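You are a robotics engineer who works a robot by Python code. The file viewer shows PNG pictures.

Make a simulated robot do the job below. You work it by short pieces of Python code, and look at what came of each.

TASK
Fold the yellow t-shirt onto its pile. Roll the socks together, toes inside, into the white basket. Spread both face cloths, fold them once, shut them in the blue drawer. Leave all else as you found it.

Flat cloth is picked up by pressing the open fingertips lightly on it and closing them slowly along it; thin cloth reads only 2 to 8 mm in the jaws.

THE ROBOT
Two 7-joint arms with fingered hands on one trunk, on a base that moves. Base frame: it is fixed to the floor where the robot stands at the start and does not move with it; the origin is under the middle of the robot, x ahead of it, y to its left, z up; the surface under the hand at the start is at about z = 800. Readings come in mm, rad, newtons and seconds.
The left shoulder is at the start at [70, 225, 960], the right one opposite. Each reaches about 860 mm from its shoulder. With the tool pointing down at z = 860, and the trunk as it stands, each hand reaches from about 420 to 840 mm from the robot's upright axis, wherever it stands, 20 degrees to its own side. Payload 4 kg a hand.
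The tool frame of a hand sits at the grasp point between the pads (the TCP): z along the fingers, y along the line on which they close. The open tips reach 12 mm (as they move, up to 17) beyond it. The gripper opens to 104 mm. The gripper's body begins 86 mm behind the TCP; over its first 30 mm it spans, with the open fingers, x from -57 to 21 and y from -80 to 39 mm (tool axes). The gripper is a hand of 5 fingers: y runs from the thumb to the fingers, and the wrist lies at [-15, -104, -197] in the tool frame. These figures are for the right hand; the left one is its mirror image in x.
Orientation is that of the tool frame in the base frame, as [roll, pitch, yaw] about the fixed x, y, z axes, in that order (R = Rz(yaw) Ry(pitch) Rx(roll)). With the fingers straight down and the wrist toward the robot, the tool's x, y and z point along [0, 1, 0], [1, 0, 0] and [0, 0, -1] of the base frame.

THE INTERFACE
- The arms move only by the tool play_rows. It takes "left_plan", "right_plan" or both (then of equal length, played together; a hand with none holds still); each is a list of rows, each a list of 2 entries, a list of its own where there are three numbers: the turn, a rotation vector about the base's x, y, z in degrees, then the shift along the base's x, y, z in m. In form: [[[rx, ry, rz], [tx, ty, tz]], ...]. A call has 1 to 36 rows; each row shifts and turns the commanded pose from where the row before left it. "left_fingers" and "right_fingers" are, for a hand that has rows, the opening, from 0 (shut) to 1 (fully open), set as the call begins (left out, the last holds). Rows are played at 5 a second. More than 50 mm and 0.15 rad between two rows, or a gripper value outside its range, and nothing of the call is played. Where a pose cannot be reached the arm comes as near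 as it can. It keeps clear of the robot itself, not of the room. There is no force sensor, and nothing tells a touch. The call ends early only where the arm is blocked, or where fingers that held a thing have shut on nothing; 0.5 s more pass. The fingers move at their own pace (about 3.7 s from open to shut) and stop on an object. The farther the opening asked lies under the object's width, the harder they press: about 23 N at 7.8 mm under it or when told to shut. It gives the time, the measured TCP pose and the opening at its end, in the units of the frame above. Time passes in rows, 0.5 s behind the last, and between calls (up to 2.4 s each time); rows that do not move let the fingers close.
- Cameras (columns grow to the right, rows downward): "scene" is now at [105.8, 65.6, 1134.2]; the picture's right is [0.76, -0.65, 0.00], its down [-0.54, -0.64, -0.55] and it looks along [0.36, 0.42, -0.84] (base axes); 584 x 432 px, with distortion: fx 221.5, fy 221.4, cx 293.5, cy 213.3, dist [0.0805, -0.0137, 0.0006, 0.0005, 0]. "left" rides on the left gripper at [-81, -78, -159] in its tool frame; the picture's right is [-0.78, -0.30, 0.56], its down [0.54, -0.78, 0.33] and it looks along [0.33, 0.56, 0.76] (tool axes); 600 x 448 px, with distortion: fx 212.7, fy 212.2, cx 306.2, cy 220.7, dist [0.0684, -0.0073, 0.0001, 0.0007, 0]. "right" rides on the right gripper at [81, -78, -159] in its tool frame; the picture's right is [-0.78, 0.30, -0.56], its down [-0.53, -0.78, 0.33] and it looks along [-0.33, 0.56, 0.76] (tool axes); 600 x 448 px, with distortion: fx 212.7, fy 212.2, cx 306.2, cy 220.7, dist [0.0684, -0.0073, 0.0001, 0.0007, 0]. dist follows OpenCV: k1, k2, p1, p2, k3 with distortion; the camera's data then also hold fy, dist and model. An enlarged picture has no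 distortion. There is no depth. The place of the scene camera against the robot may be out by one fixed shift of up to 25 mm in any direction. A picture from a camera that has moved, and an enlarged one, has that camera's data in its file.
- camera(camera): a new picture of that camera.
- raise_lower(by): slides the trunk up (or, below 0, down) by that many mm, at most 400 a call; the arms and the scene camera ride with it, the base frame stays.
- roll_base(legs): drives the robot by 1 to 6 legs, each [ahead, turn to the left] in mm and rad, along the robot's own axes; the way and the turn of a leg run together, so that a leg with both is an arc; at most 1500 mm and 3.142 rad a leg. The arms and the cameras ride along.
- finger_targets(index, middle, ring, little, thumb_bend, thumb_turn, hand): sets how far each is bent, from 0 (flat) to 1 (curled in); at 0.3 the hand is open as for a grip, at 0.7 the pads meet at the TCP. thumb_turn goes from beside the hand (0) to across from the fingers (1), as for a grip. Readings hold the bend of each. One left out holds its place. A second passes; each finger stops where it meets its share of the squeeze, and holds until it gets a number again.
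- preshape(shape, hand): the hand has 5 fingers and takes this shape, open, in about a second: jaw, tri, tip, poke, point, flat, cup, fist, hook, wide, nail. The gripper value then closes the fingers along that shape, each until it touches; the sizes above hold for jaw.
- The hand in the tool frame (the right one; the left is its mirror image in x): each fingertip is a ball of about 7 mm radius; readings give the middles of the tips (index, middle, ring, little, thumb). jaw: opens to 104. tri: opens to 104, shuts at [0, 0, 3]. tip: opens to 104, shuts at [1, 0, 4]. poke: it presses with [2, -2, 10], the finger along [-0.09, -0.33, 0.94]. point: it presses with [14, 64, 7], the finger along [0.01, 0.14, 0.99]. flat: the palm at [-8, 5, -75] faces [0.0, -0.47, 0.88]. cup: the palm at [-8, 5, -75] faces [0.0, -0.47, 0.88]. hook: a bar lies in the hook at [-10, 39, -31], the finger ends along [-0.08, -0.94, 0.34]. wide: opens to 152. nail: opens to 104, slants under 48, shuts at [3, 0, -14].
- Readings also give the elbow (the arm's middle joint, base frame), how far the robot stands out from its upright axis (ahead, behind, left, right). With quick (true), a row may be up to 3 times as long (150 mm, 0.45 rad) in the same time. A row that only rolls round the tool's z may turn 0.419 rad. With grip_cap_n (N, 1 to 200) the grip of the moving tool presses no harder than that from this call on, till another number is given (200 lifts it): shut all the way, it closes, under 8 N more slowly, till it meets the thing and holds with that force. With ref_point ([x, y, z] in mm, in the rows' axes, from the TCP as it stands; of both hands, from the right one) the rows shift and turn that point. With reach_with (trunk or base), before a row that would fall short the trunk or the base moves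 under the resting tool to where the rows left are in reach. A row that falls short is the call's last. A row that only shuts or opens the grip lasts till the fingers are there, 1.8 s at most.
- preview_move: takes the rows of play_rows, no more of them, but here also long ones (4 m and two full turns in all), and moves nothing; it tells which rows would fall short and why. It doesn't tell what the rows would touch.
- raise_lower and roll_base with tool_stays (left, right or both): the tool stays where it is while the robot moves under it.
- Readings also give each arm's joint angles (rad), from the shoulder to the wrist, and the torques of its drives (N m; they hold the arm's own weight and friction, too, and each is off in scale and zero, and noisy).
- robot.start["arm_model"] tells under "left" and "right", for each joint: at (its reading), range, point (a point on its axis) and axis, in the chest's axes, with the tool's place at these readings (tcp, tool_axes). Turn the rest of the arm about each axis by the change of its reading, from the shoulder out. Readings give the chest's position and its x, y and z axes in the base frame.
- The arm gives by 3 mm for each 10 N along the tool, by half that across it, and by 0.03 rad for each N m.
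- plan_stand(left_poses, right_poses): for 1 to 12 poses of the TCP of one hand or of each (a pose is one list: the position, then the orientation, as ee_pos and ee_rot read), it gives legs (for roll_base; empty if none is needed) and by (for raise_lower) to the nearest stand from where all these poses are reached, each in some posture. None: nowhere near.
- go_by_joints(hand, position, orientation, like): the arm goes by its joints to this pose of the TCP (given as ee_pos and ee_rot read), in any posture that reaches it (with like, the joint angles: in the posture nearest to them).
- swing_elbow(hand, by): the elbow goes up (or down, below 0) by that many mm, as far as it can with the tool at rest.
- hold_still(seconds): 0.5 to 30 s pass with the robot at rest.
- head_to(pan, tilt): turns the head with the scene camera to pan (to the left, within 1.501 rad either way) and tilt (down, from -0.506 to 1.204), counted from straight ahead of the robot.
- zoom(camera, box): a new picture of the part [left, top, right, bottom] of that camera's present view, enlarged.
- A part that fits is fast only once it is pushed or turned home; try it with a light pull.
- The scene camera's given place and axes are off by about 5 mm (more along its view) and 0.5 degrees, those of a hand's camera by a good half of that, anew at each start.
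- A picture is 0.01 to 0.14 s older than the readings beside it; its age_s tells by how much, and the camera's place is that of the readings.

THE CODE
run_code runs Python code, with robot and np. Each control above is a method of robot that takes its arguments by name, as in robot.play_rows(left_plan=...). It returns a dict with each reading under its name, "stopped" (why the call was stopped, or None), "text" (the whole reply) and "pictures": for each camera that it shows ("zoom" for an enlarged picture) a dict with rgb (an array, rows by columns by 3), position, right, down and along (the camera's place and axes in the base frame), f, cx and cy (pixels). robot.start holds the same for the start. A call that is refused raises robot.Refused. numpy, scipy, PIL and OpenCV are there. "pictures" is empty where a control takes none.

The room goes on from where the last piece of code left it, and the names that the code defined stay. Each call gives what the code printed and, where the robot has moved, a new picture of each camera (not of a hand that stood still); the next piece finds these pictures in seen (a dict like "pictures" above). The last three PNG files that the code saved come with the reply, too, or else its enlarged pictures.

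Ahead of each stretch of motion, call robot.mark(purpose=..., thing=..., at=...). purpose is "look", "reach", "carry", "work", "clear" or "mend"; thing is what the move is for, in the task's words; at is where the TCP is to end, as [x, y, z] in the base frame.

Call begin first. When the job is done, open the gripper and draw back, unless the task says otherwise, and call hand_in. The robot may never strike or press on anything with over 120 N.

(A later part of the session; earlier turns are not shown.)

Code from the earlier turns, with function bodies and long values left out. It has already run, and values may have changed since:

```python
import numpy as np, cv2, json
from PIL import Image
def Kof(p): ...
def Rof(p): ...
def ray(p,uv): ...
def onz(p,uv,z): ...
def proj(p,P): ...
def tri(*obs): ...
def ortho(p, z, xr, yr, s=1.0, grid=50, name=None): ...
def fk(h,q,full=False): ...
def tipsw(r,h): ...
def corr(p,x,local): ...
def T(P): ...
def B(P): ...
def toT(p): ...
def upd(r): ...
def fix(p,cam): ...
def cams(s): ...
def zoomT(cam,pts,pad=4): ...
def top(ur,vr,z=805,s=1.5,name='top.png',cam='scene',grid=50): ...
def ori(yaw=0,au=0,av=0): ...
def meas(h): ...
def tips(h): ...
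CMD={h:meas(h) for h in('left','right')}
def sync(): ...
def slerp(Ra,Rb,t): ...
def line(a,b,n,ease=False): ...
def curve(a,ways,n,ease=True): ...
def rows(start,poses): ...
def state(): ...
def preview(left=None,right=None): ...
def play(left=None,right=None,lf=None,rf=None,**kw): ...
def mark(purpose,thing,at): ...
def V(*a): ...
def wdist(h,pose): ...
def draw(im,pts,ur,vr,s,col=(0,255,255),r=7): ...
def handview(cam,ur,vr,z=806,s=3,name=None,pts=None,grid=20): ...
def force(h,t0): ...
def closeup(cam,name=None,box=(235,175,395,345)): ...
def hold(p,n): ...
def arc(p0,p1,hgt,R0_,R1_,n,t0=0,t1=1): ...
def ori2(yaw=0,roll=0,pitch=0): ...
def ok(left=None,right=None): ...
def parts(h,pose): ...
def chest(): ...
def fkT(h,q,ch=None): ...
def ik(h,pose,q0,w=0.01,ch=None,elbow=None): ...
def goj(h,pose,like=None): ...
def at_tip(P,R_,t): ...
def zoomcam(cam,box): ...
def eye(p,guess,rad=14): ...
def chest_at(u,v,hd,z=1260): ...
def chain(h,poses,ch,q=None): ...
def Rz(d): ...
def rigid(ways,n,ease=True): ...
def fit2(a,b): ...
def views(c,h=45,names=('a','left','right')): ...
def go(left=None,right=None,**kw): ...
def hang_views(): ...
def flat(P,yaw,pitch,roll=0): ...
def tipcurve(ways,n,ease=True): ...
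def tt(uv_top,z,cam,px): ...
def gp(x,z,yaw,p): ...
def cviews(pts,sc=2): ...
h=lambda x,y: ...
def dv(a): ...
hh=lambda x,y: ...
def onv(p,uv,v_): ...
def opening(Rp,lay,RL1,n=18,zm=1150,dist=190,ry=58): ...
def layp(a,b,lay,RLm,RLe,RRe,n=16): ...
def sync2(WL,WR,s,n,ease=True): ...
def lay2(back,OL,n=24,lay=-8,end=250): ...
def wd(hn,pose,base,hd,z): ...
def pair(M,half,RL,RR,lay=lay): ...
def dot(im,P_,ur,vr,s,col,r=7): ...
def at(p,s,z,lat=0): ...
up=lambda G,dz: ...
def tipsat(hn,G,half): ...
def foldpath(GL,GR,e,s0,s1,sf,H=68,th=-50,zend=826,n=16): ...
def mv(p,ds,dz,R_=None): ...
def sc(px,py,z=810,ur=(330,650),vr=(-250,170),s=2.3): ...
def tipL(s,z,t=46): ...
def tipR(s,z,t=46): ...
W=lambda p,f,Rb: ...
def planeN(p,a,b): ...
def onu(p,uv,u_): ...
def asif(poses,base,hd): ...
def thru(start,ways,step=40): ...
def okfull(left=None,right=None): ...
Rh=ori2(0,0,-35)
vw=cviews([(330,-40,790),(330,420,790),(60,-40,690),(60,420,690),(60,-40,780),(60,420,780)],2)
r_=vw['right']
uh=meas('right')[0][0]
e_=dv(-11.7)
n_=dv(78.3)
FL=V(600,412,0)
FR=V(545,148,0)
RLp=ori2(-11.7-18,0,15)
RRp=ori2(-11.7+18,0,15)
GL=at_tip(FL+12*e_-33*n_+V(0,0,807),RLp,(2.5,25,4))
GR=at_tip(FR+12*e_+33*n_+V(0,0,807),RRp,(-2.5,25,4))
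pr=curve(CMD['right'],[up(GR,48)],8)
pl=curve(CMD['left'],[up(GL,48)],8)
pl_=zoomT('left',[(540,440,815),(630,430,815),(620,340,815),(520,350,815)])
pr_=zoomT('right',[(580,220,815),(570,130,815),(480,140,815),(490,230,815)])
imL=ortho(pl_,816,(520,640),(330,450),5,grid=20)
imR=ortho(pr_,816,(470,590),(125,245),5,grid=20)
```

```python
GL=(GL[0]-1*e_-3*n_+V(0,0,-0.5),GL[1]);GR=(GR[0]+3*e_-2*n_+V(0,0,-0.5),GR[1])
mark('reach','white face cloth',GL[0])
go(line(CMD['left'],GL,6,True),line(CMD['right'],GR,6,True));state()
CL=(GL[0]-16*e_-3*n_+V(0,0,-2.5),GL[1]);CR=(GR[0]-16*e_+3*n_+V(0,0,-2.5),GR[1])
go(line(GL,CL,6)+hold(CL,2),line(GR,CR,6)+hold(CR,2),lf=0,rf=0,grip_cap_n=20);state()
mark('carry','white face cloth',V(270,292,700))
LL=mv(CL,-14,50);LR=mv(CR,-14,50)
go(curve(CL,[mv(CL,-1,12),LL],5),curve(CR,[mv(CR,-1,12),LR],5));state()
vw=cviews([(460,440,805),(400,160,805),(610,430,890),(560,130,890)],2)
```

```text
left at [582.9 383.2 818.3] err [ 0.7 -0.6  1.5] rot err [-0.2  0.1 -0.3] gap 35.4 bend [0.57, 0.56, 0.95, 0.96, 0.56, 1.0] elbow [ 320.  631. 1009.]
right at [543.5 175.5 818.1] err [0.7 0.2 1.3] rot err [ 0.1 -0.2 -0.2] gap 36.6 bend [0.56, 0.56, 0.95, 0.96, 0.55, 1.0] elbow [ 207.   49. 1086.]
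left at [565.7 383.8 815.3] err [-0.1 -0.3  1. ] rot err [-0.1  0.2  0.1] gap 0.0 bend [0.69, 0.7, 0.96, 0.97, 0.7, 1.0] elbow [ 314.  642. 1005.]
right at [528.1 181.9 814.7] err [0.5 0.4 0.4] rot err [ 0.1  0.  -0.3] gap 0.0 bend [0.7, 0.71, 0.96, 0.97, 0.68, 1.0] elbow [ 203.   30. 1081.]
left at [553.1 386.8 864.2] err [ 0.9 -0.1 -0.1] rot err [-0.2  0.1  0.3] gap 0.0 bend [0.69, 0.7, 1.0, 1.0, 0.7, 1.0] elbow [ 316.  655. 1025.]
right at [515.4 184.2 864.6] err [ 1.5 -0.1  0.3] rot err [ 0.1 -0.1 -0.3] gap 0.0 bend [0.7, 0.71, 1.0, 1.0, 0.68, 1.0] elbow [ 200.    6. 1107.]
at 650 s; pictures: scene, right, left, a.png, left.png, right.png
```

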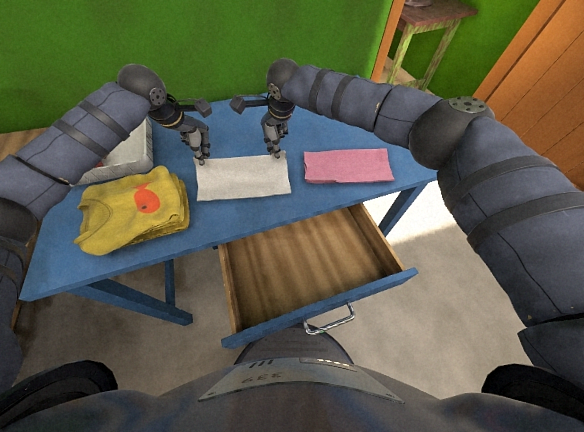

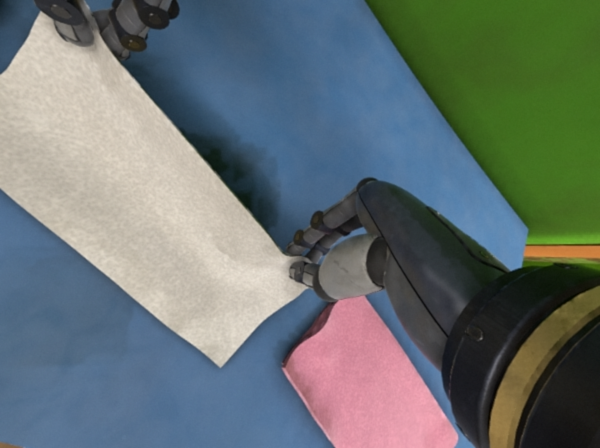

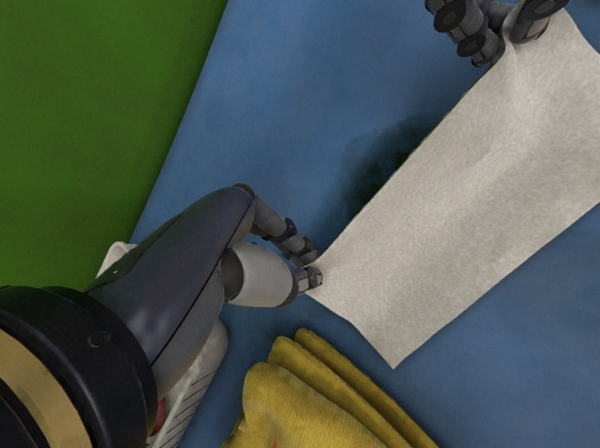

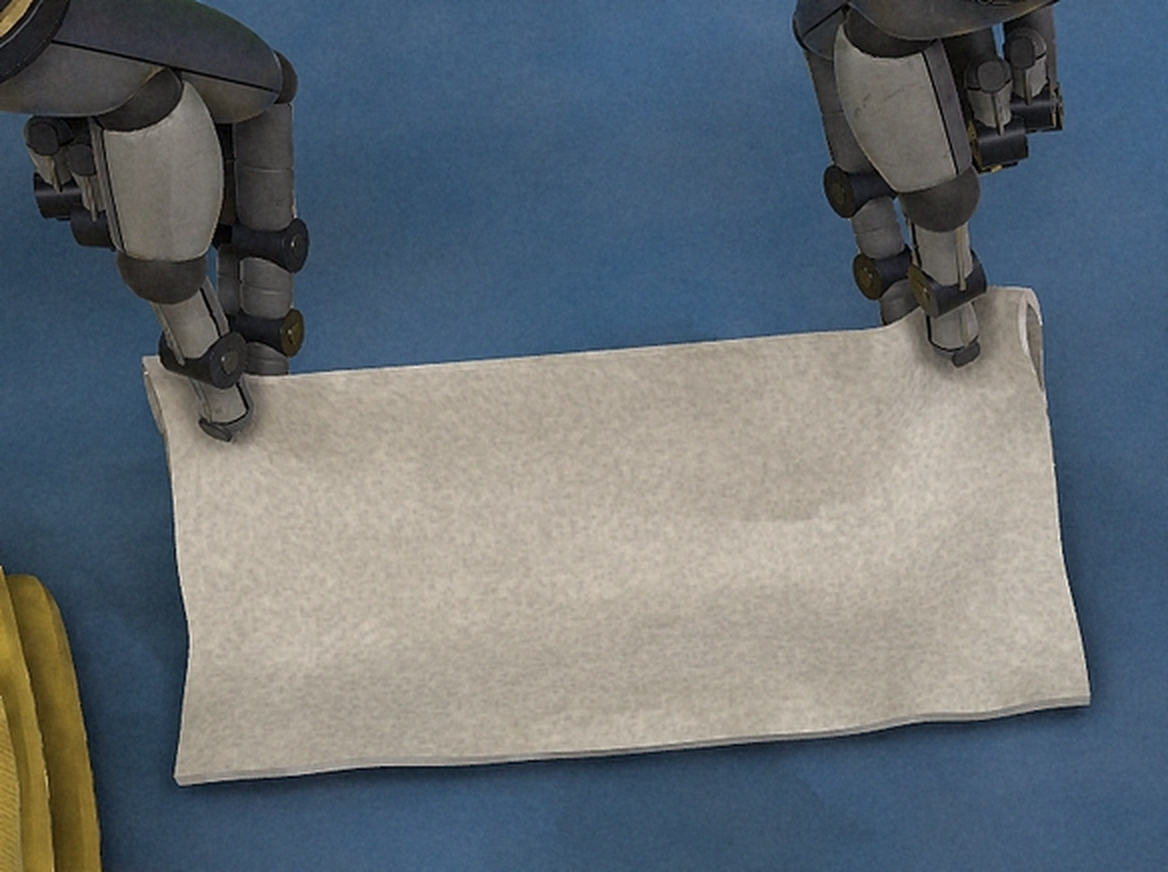

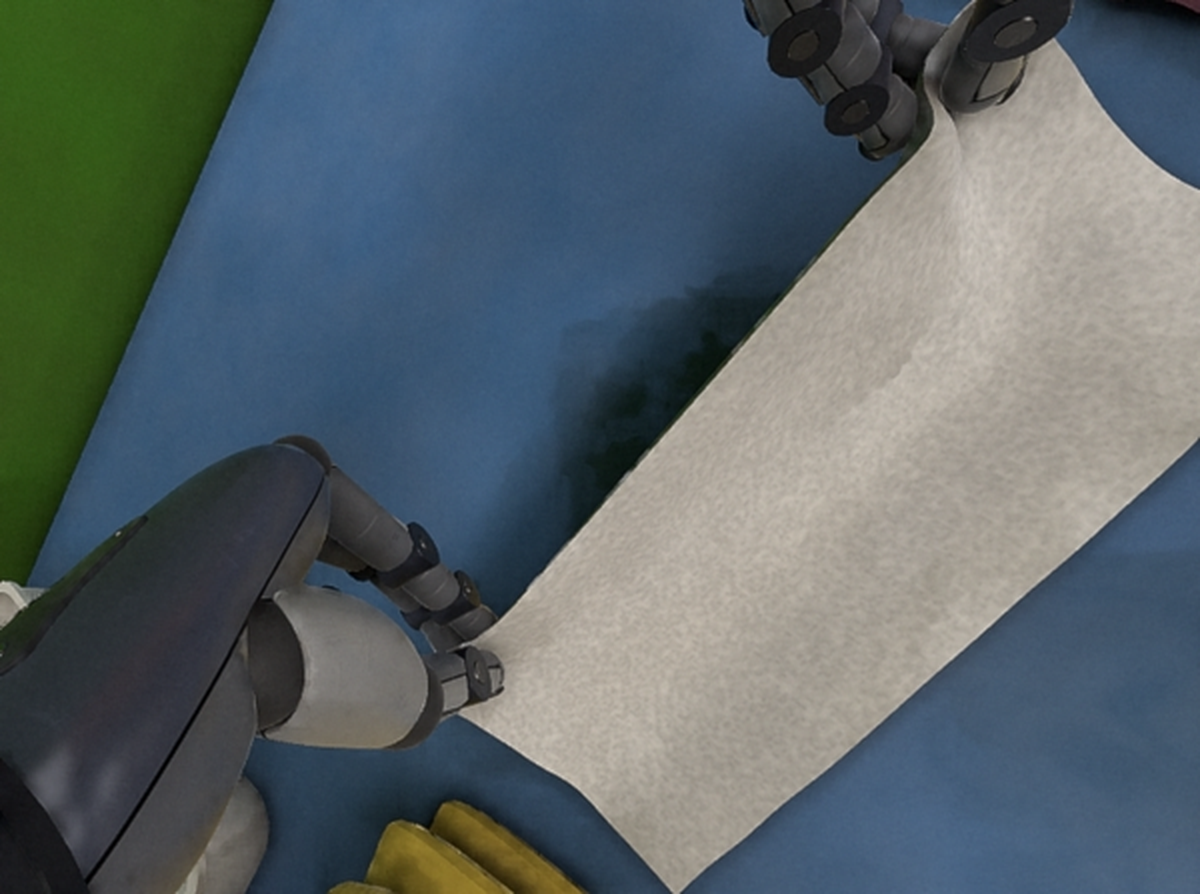

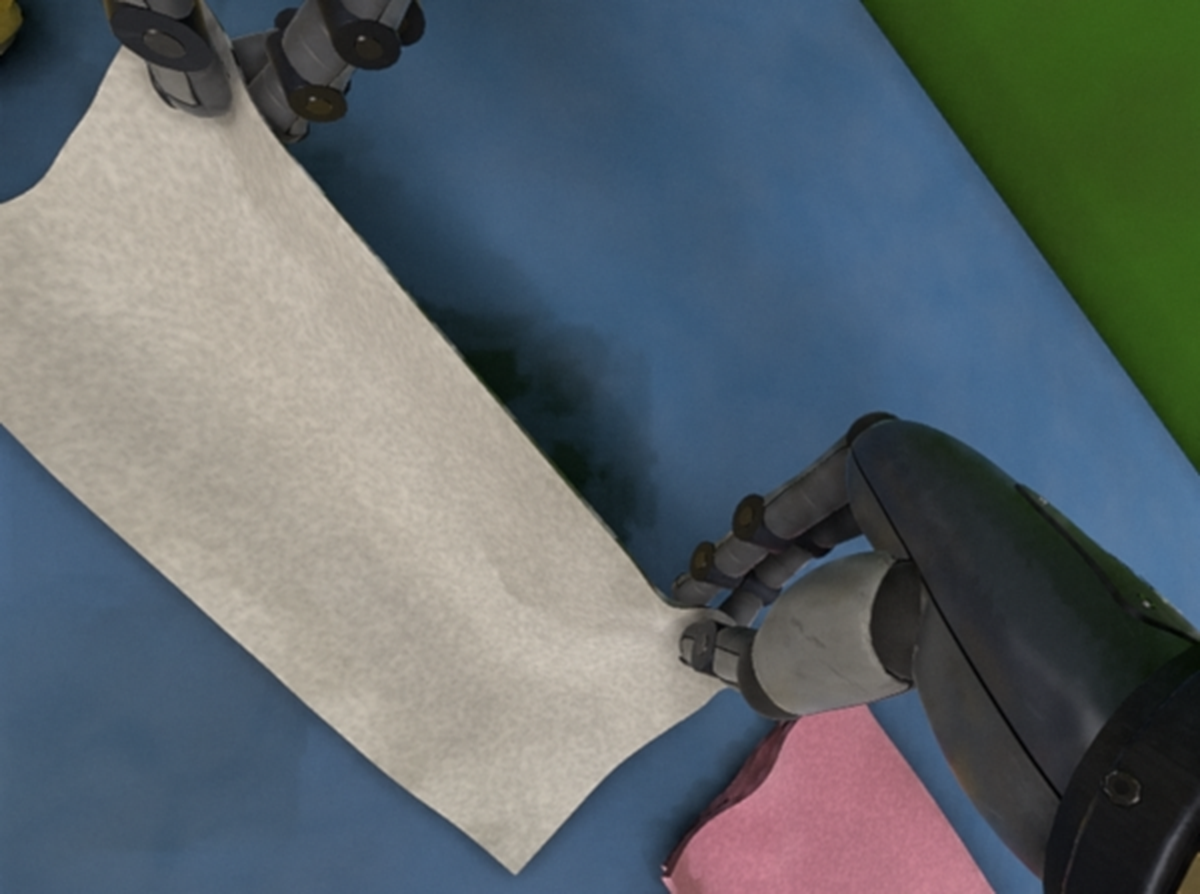

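```python
def pairp(M,ly,pitch,half=103,oy=18):
    M=V(*M);n=dv(ly+90)
    return (M+n*half,ori2(ly-oy,0,pitch)),(M-n*half,ori2(ly+oy,0,pitch))
a,b=CMD['left'],CMD['right'];half=np.linalg.norm(a[0]-b[0])/2;print(half)
Ws=[pairp(*q,half=half) for q in(((495,290,930),-11,15),((440,278,962),-9,16),((300,222,960),-3,22),((185,193,915),0,28),((152,190,835),0,28))]
s=np.r_[0,np.cumsum([78,66,150,127,88])];s=s/s[-1]
pl,pr=sync2([a]+[w[0] for w in Ws],[b]+[w[1] for w in Ws],s,22)
ly_=[pairp(*q,half=half) for q in(((158,190,805),0,28),((185,190,765),0,22),((220,190,728),0,12),((250,190,703),0,0))]
print(ok(pl+thru(pl[-1],[w[0] for w in ly_],60)[:14],None),ok(None,pr+thru(pr[-1],[w[1] for w in ly_],60)[:14]),parts('left',pl[-1]),parts('right',pr[-1]))
mark('carry','white face cloth',ly_[-1][0][0])
go(pl,pr);state()
vw=cviews([(330,-40,790),(330,420,790),(90,-40,690),(90,420,690),(90,-40,850),(90,420,850)],2)
```

```text
103.1150951375302
['every row is in reach'] ['every row is in reach'] {'cam': array([ 132.,  214., 1012.]), 'wrist': array([ 149.,  310., 1112.])} {'cam': array([ 132.,  166., 1012.]), 'wrist': array([ 149.,   70., 1112.])}
left at [152.7 292.3 834.9] err [ 0.7 -0.8 -0.1] rot err [0.  0.1 0.2] gap 0.0 bend [0.69, 0.7, 1.0, 1.0, 0.7, 1.0] elbow [ 353.  548. 1057.]
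right at [151.7  86.7 835.1] err [-0.3 -0.2  0.1] rot err [ 0.1 -0.1 -0.1] gap 0.0 bend [0.7, 0.71, 1.0, 1.0, 0.68, 1.0] elbow [  16. -201. 1105.]
at 656 s; pictures: scene, right, left, a.png, left.png, right.png
```

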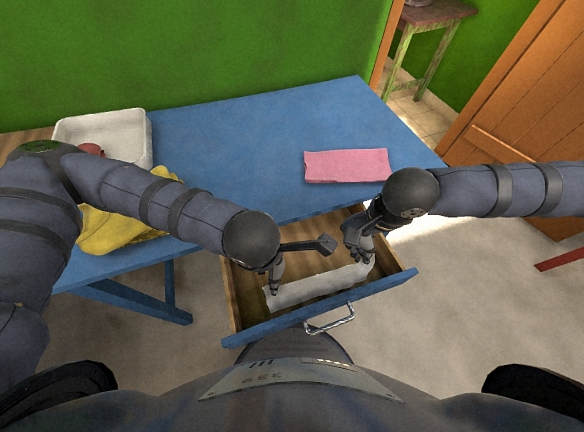

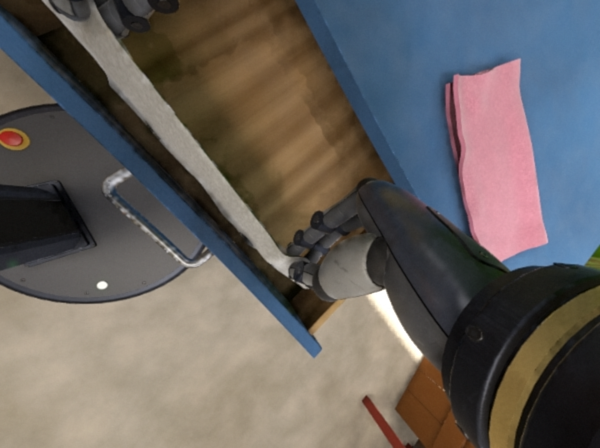

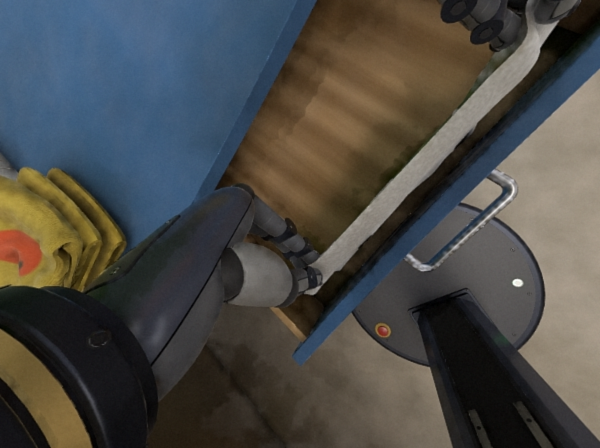

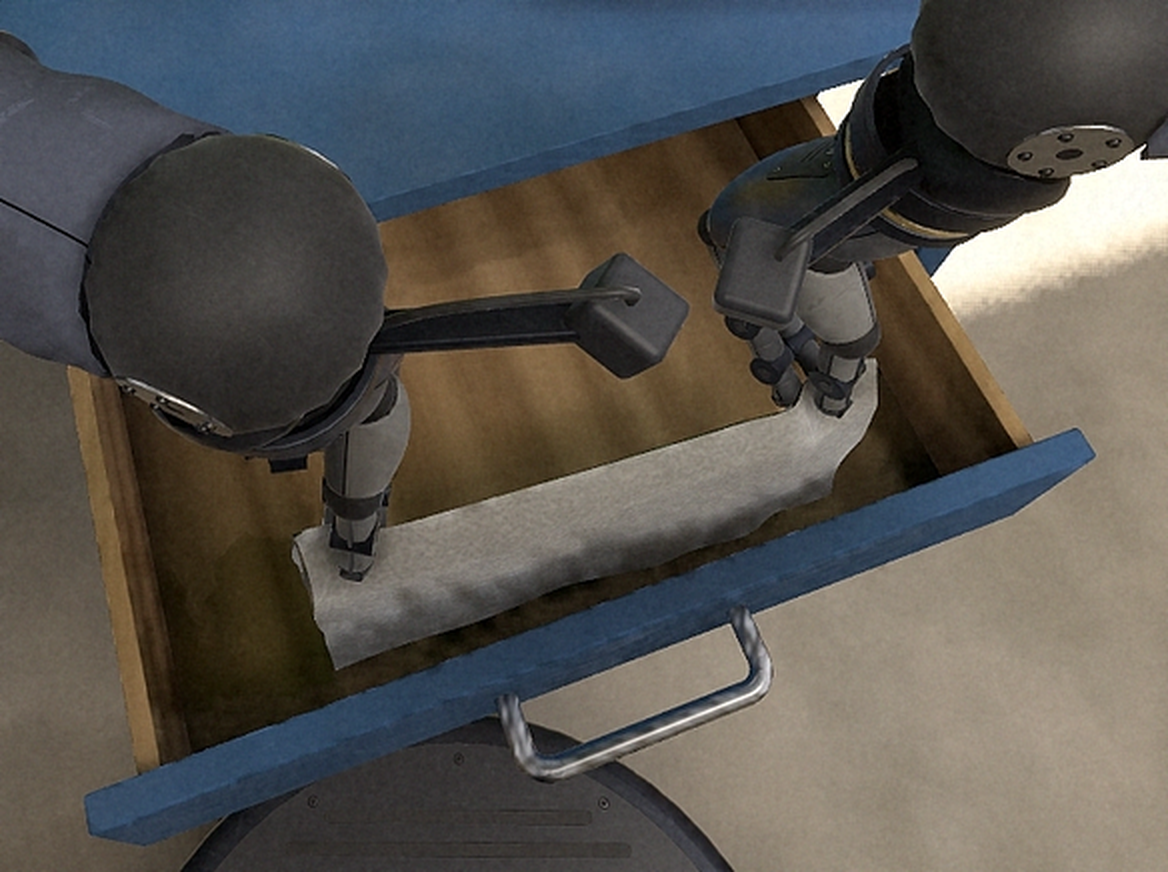

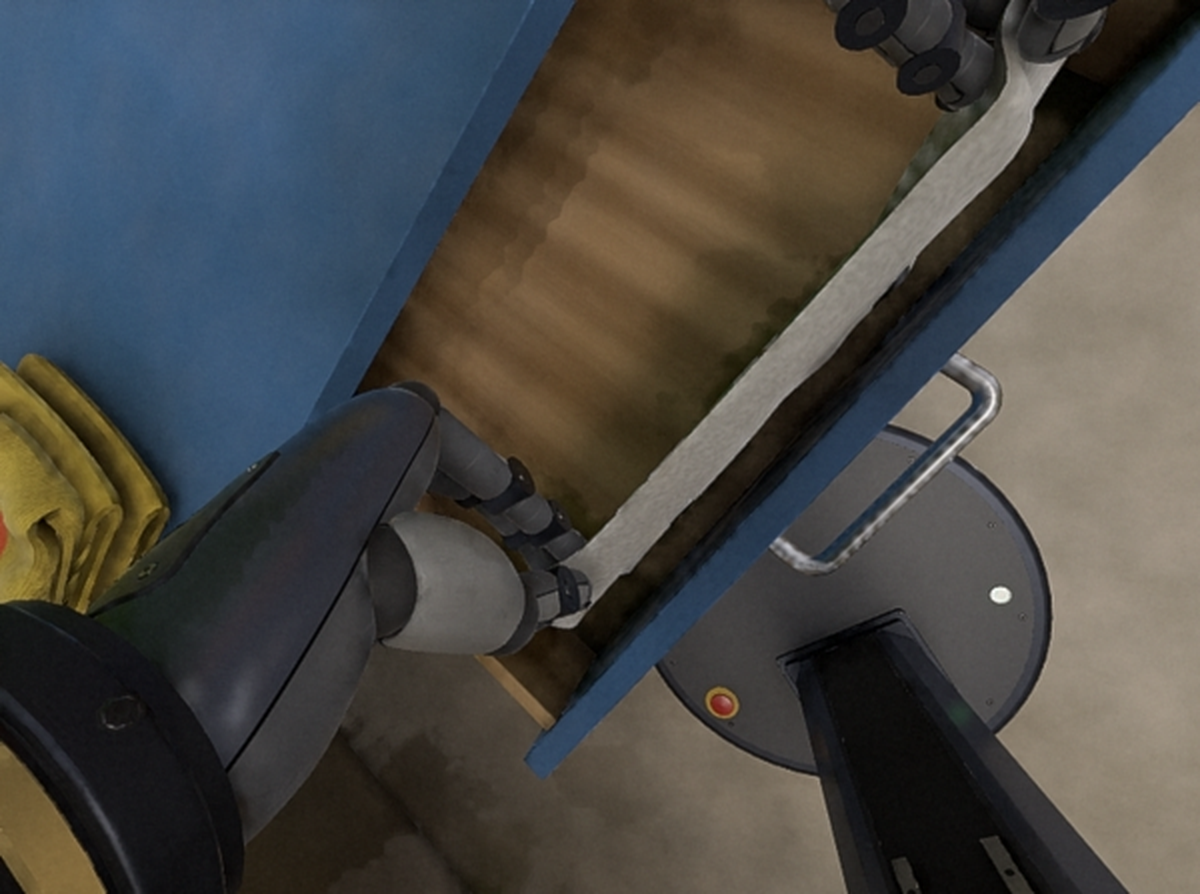

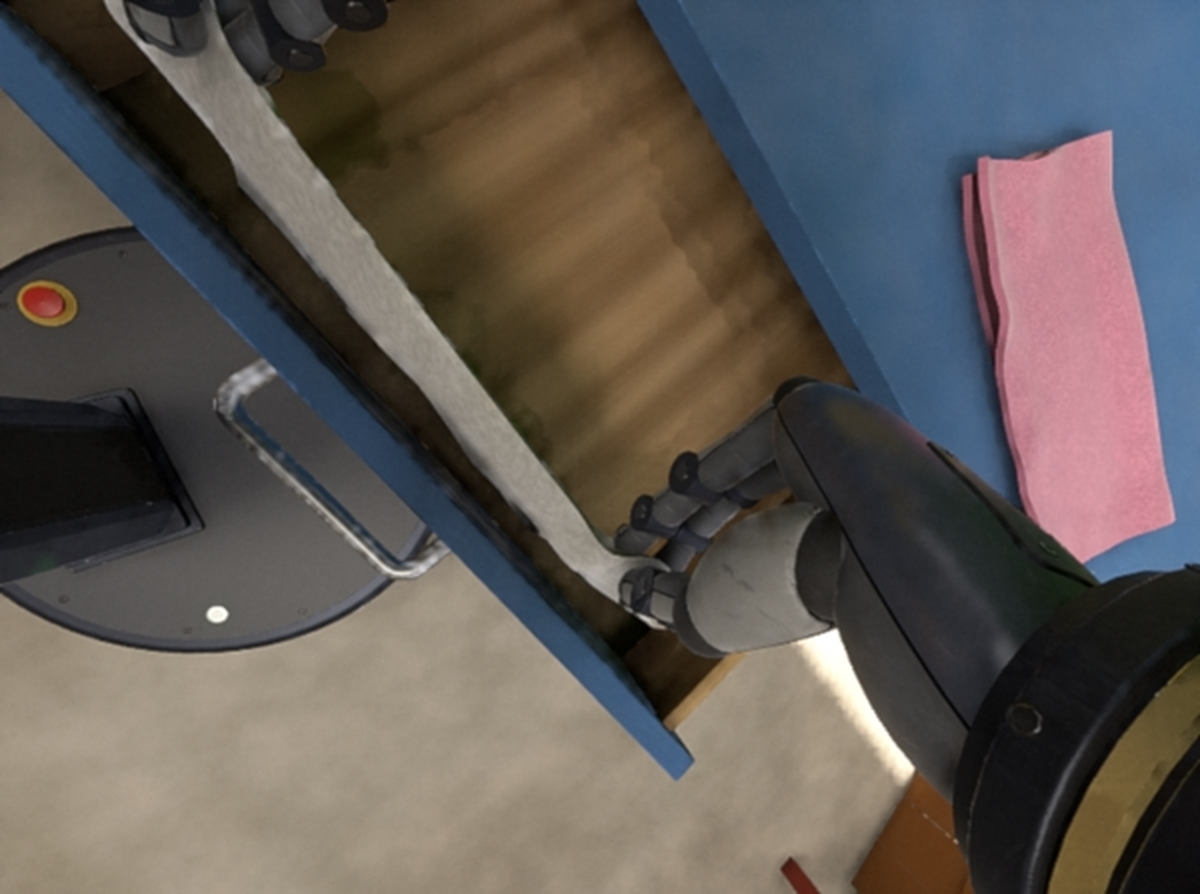

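```python
s_,l_,r_=vw['scene'],vw['left'],vw['right']
print('front-left floor corner',tri((l_,hh(596,660)),(r_,hh(100,92))),onv(r_,hh(100,92),401),onv(l_,hh(596,660),401))
print('front-right',onv(r_,hh(622,655),-20),onv(l_,hh(1068,68),-20))
print('floor lines',onv(s_,hh(742,125),-20),onv(s_,hh(935,470),-20),onv(s_,hh(190,745),401),onv(r_,hh(140,72),401),onv(l_,hh(578,632),401))
print('cloth bottom left',[onv(s_,hh(337,668),v_) for v_ in(312,320)],'right',[onv(s_,hh(832,495),v_) for v_ in(55,62)])
print('front top',onz(s_,hh(85,796),772).round(),onz(s_,hh(1078,428),772).round())
```

```text
front-left floor corner (array([ 99.3, 403.4, 678.6]), [1.5, 1.5]) [101. 401. 681.] [ 98. 401. 684.]
front-right [107. -20. 682.] [126. -20. 689.]
floor lines [361. -20. 685.] [119. -20. 680.] [118. 401. 682.] [122. 401. 682.] [121. 401. 672.]
cloth bottom left [array([ 80., 312., 955.]), array([116., 320., 754.])] right [array([120.,  55., 715.]), array([117.,  62., 733.])]
front top [ 99. 432. 772.] [100. -51. 772.]
at 656 s; pictures: none, as the robot has not moved
```

```python
a,b=CMD['left'],CMD['right']
Ws=[pairp(*q,half=half) for q in(((162,190,805),0,27),((188,190,764),0,20),((220,190,726),0,11),((247,190,702),0,2))]
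s=np.r_[0,np.cumsum([32,50,52,40])];s=s/s[-1]
pl,pr=sync2([a]+[w[0] for w in Ws],[b]+[w[1] for w in Ws],s,13)
mark('carry','white face cloth',pl[-1][0])
go(pl,pr);state()
vw=cviews([(330,30,700),(330,350,700),(90,30,690),(90,350,690),(250,30,760),(250,350,760)],2)
```

```text
left at [247.5 291.9 703.3] err [ 0.5 -1.2  1.3] rot err [-0.2  0.1  0.1] gap 0.0 bend [0.69, 0.7, 1.0, 1.0, 0.7, 1.0] elbow [ 331.  577. 1003.]
right at [246.4  87.  704. ] err [-0.6  0.1  2. ] rot err [ 0.2  0.3 -0.1] gap 0.0 bend [0.7, 0.7, 1.0, 1.0, 0.68, 1.0] elbow [  -9. -191. 1021.]
at 659 s; pictures: scene, right, left, a.png, left.png, right.png
```

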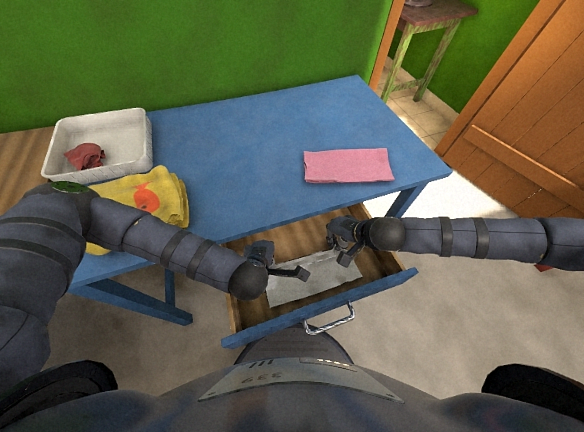

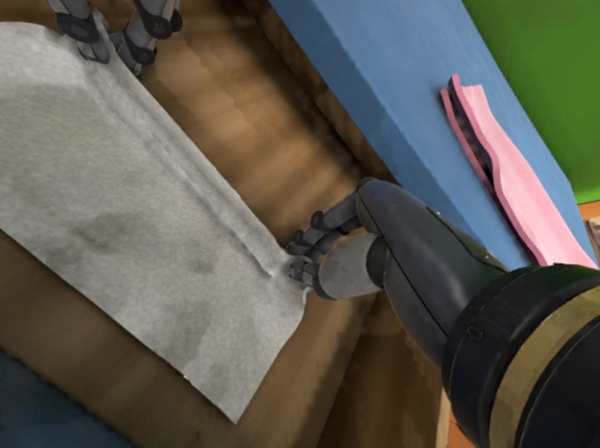

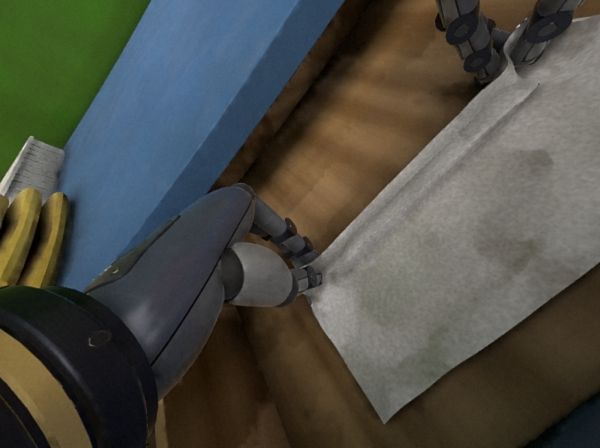

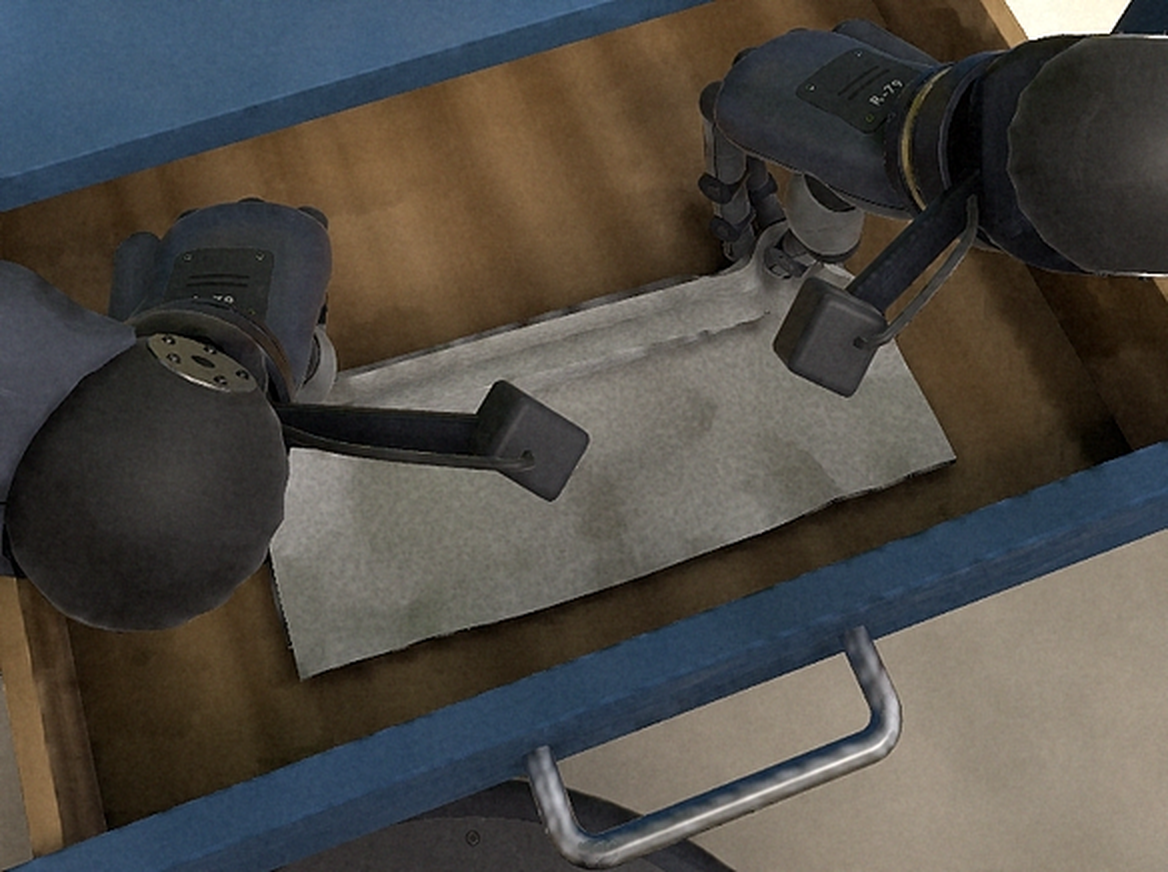

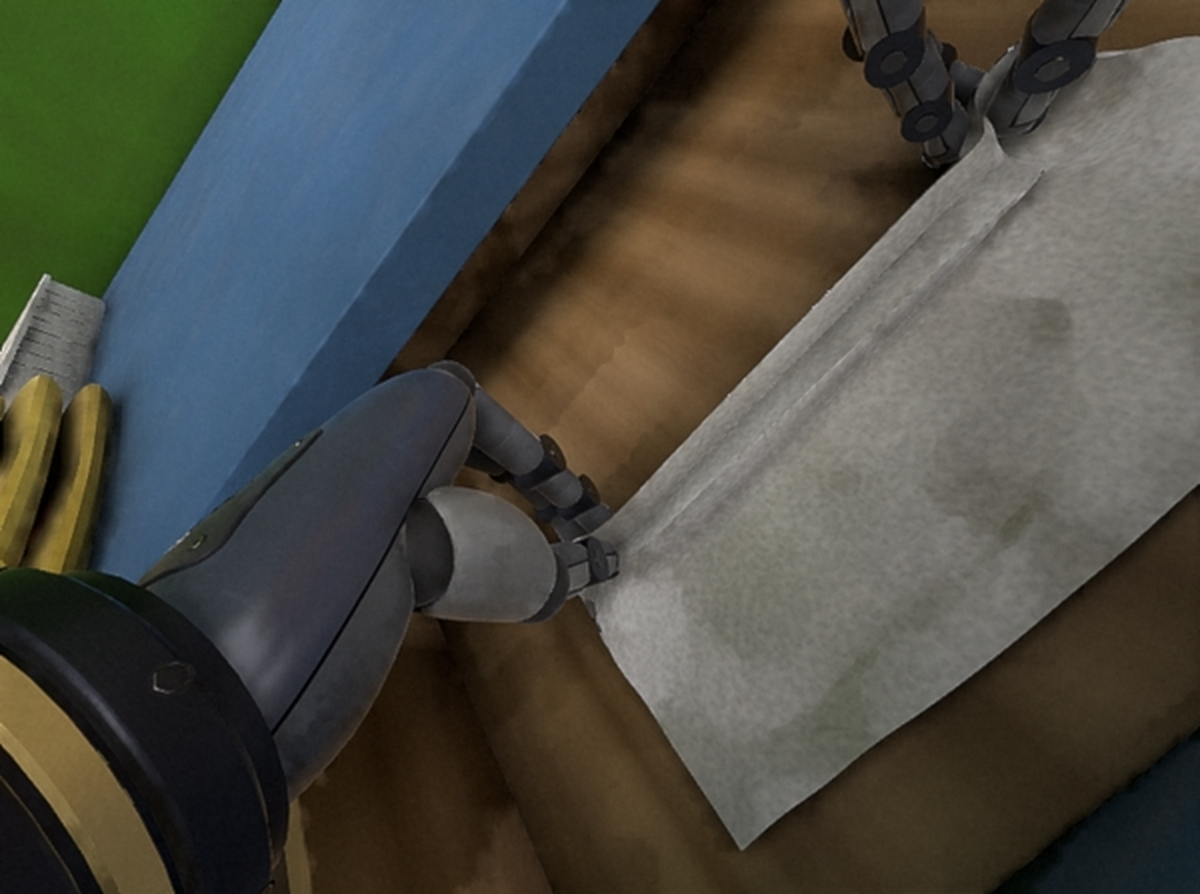

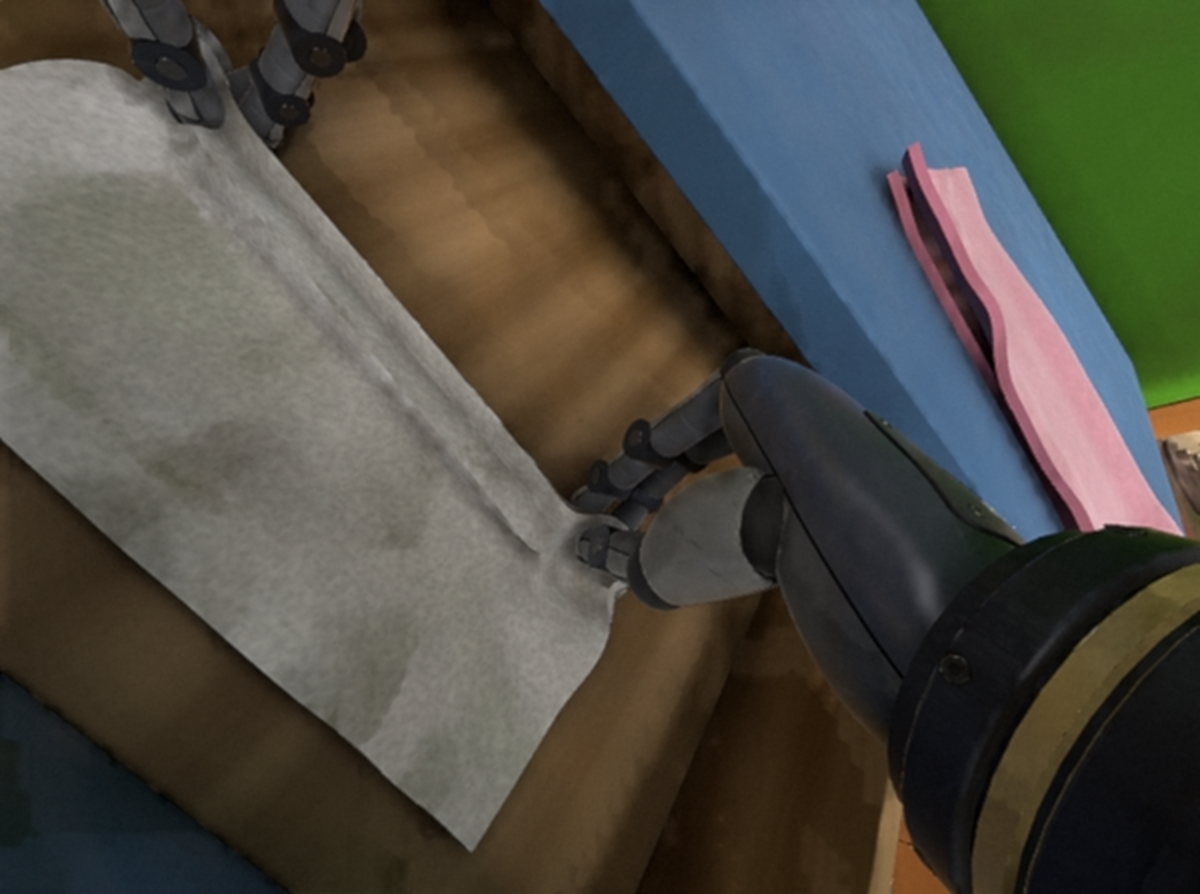

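```python
a,b=CMD['left'],CMD['right']
sh=lambda p,du,dz:(p[0]+V(du,0,dz),p[1])
W=lambda p:[p,sh(p,7,4),sh(p,9,12),sh(p,6,45),sh(p,-2,125)]
pl,pr=sync2(W(a),W(b),[0,.3,.5,.72,1],11,ease=False)
mark('clear','white face cloth',pl[-1][0])
go(pl,pr,lf=0.35,rf=0.35);state()
vw=cviews([(330,30,700),(330,350,700),(90,30,690),(90,350,690)],2)
e_=dv(-17);n_=dv(73)
FL=V(538,82,0);FR=V(463,-174,0)
RLp=ori2(-17-22,0,15);RRp=ori2(-17+22,0,15)
GL=at_tip(FL+12*e_-35*n_+V(0,0,806.5),RLp,(2.5,25,4));GR=at_tip(FR+12*e_+35*n_+V(0,0,806.5),RRp,(-2.5,25,4))
print(GL[0].round(),GR[0].round(),wdist('left',GL),wdist('right',GR),parts('left',GL),parts('right',GR))
```

```text
left at [246.  292.5 826.9] err [ 1.  -0.6 -0.1] rot err [-0.2  0.  -0. ] gap 36.8 bend [0.56, 0.56, 0.95, 0.96, 0.56, 1.0] elbow [ 352.  578. 1065.]
right at [246.   86.2 826.8] err [ 1.  -0.7 -0.2] rot err [0.  0.2 0. ] gap 37.4 bend [0.56, 0.56, 0.95, 0.96, 0.56, 1.0] elbow [ -15. -210. 1084.]
[520.  58. 817.] [ 461. -144.  817.] 607 575 {'cam': array([442.,  16., 991.]), 'wrist': array([ 475.,  113., 1085.])} {'cam': array([420., -66., 991.]), 'wrist': array([ 393., -165., 1085.])}
at 662 s; pictures: scene, right, left, a.png, left.png, right.png
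```

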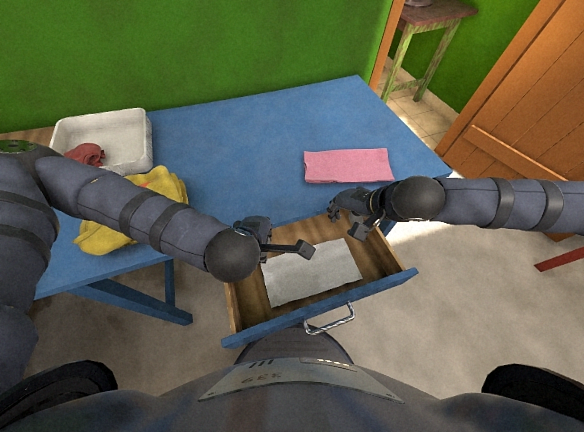

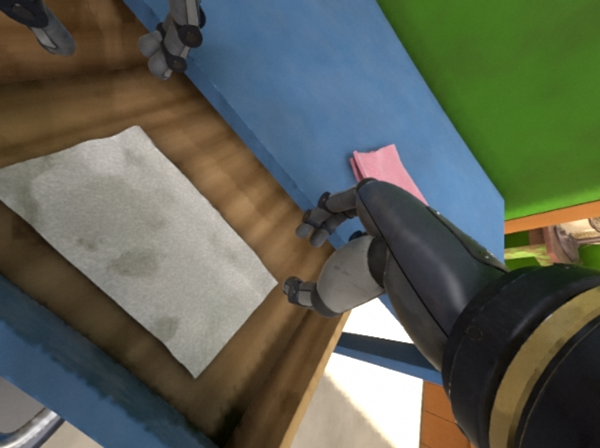

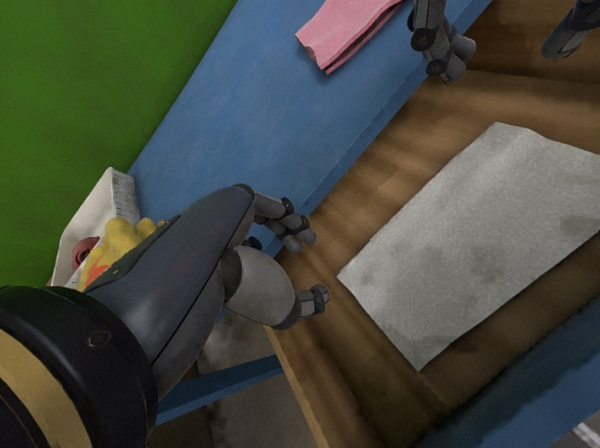

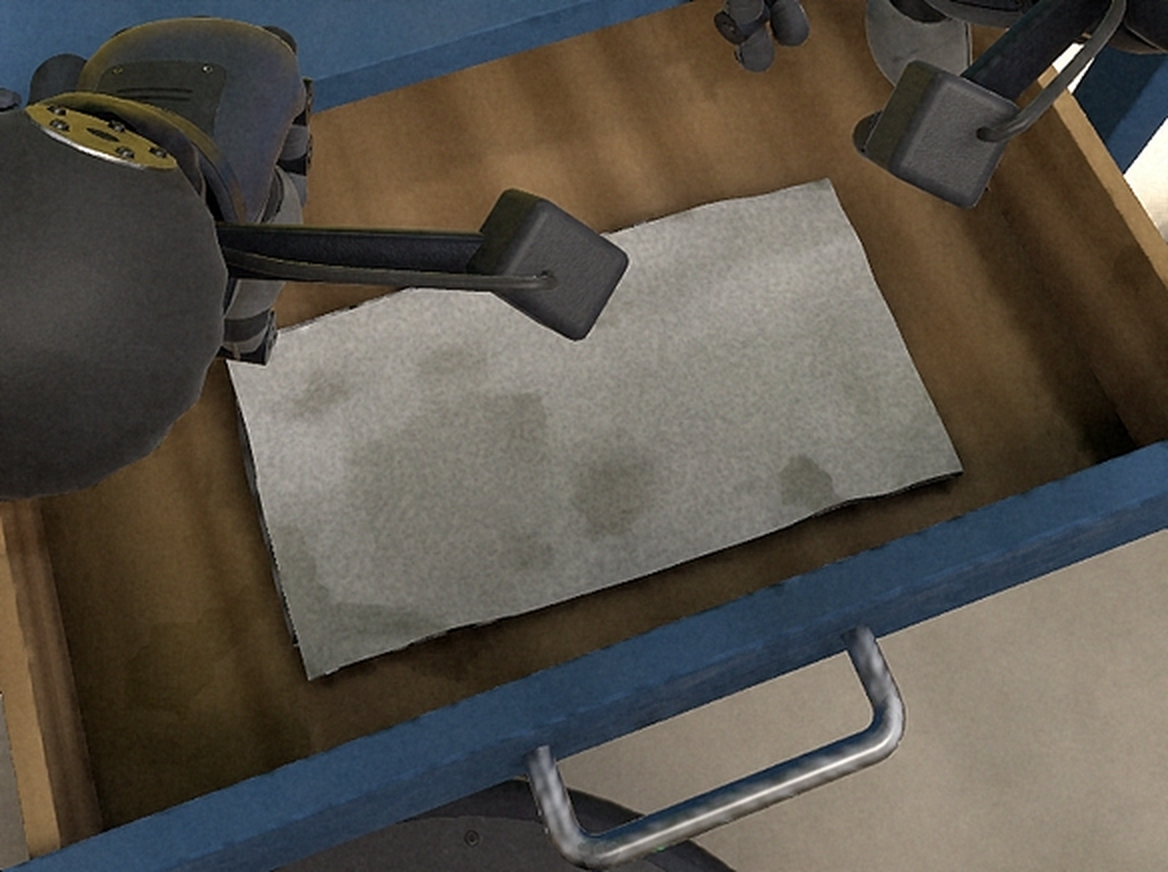

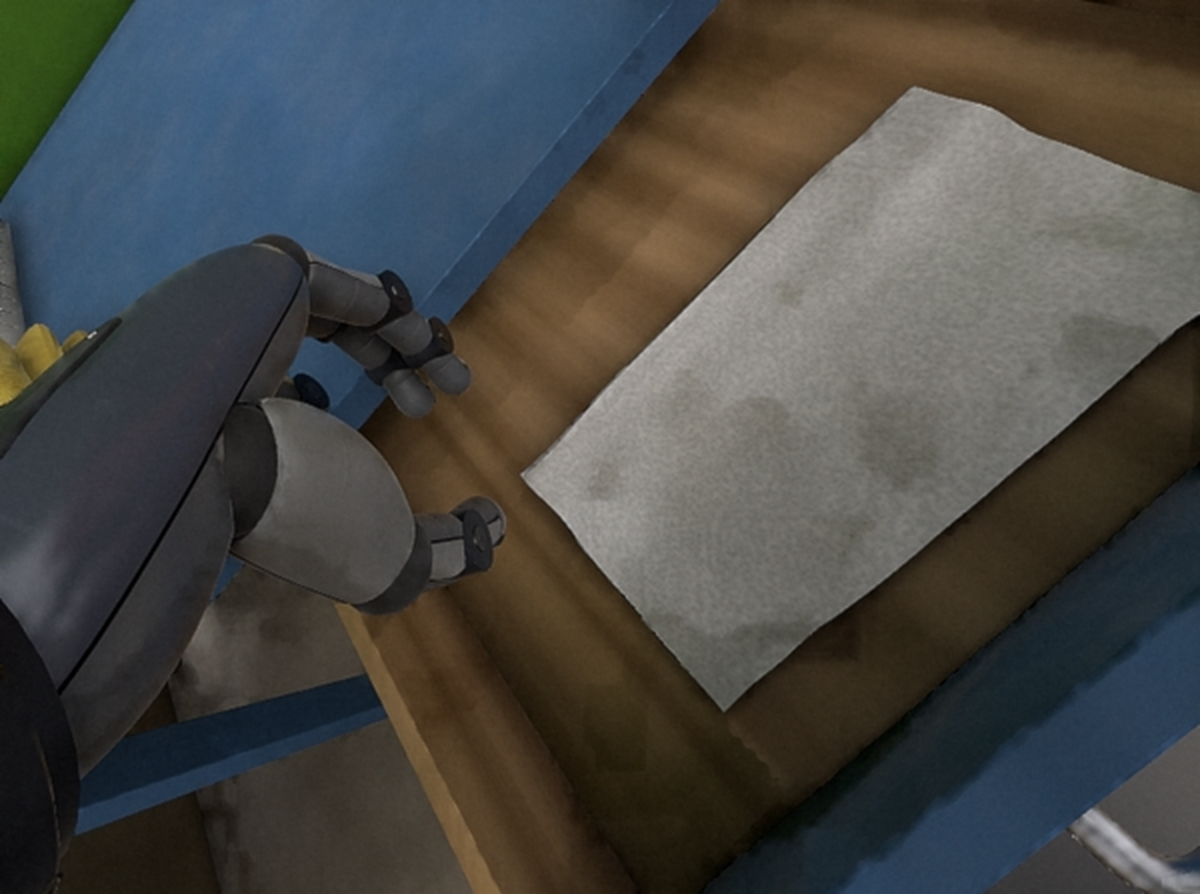

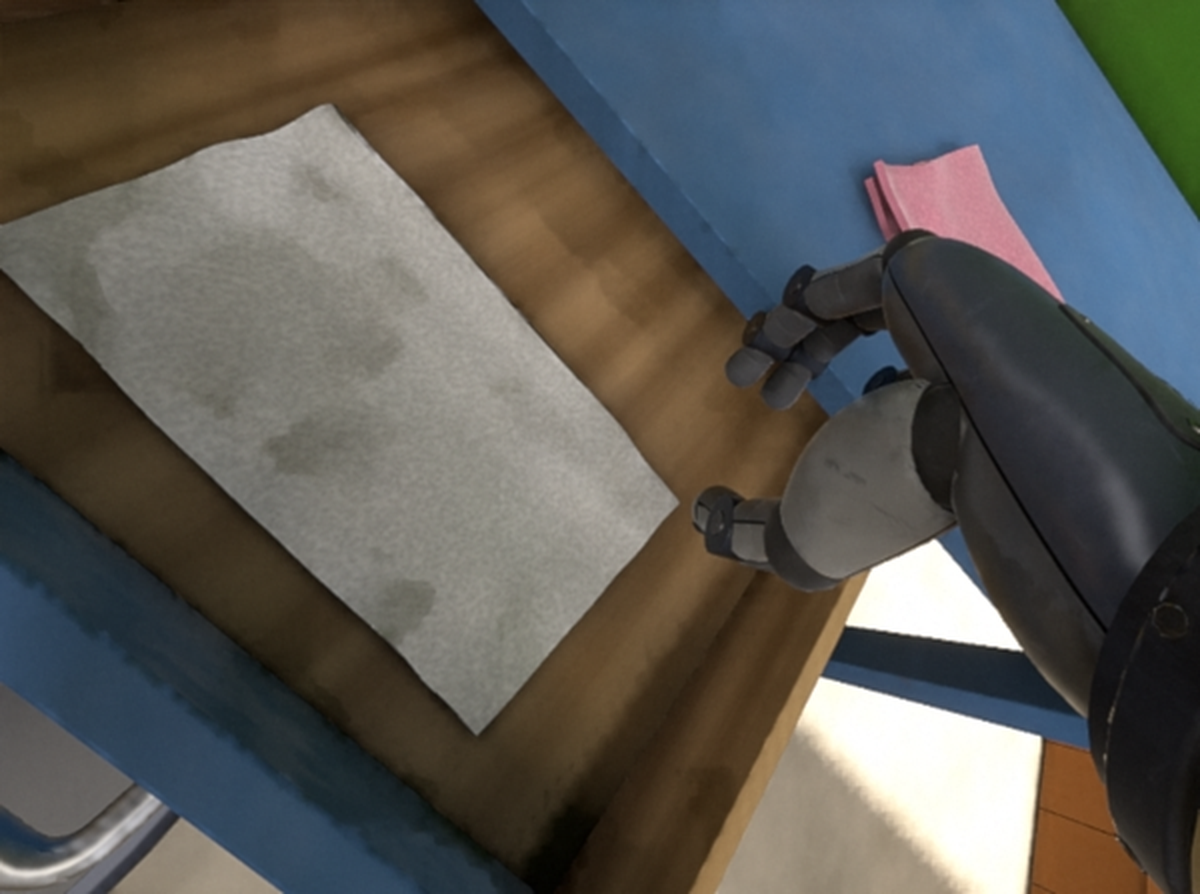

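```python
s_,l_,r_=vw['scene'],vw['left'],vw['right']
print('near-left',tri((s_,hh(307,680)),(l_,hh(726,710))),'far-left',tri((l_,hh(521,475)),(r_,hh(328,104))),'far-right',tri((s_,hh(828,179)),(l_,hh(915,87)),(r_,hh(679,503))),'near-right',tri((s_,hh(962,470)),(r_,hh(477,735))),'lower corner',onz(s_,hh(296,645),688).round())
a,b=CMD['left'],CMD['right']
pl,pr=sync2([a,(V(370,185,885),slerp(a[1],RLp,.5)),up(GL,48)],[b,(V(335,-25,885),slerp(b[1],RRp,.5)),up(GR,48)],[0,.48,1],15)
print(ok(pl+line(pl[-1],GL,3),pr+line(pr[-1],GR,3)))
mark('reach','pink face cloth',GL[0])
go(pl,pr);state()
pl_=zoomT('left',[(470,120,815),(570,100,815),(550,10,815),(450,30,815)]);pr_=zoomT('right',[(500,-90,815),(490,-190,815),(400,-170,815),(410,-80,815)])
imL=ortho(pl_,816,(455,575),(0,120),5,grid=20);imR=ortho(pr_,816,(390,510),(-200,-80),5,grid=20)
for X in tipsat('left',GL,25): dot(imL,X,(455,575),(0,120),5,(255,255,0))
for X in tipsat('right',GR,25): dot(imR,X,(390,510),(-200,-80),5,(255,255,0))
Image.fromarray(np.hstack([imL,imR])).save('a.png')
```

```text
near-left (array([138.1, 317.7, 682.5]), [1.6, 1.6]) far-left (array([265.5, 311.7, 709. ]), [0.4, 0.4]) far-right (array([254.8,  54.8, 710.7]), [1.7, 0.3, 1.7]) near-right (array([130.4,  49.4, 680.2]), [0.3, 0.3]) lower corner [151. 319. 688.]
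['every row is in reach']
left at [520.   57.  864.1] err [ 0.3 -0.6 -0.7] rot err [0.1 0.1 0.2] gap 36.8 bend [0.56, 0.56, 0.95, 0.96, 0.56, 1.0] elbow [ 311.  353. 1102.]
right at [ 462.7 -143.6  864.3] err [ 1.2 -0.  -0.5] rot err [ 0.1 -0.  -0.1] gap 37.4 bend [0.56, 0.56, 0.95, 0.96, 0.56, 1.0] elbow [ 106. -144. 1111.]
at 666 s; pictures: scene, right, left, a.png
```

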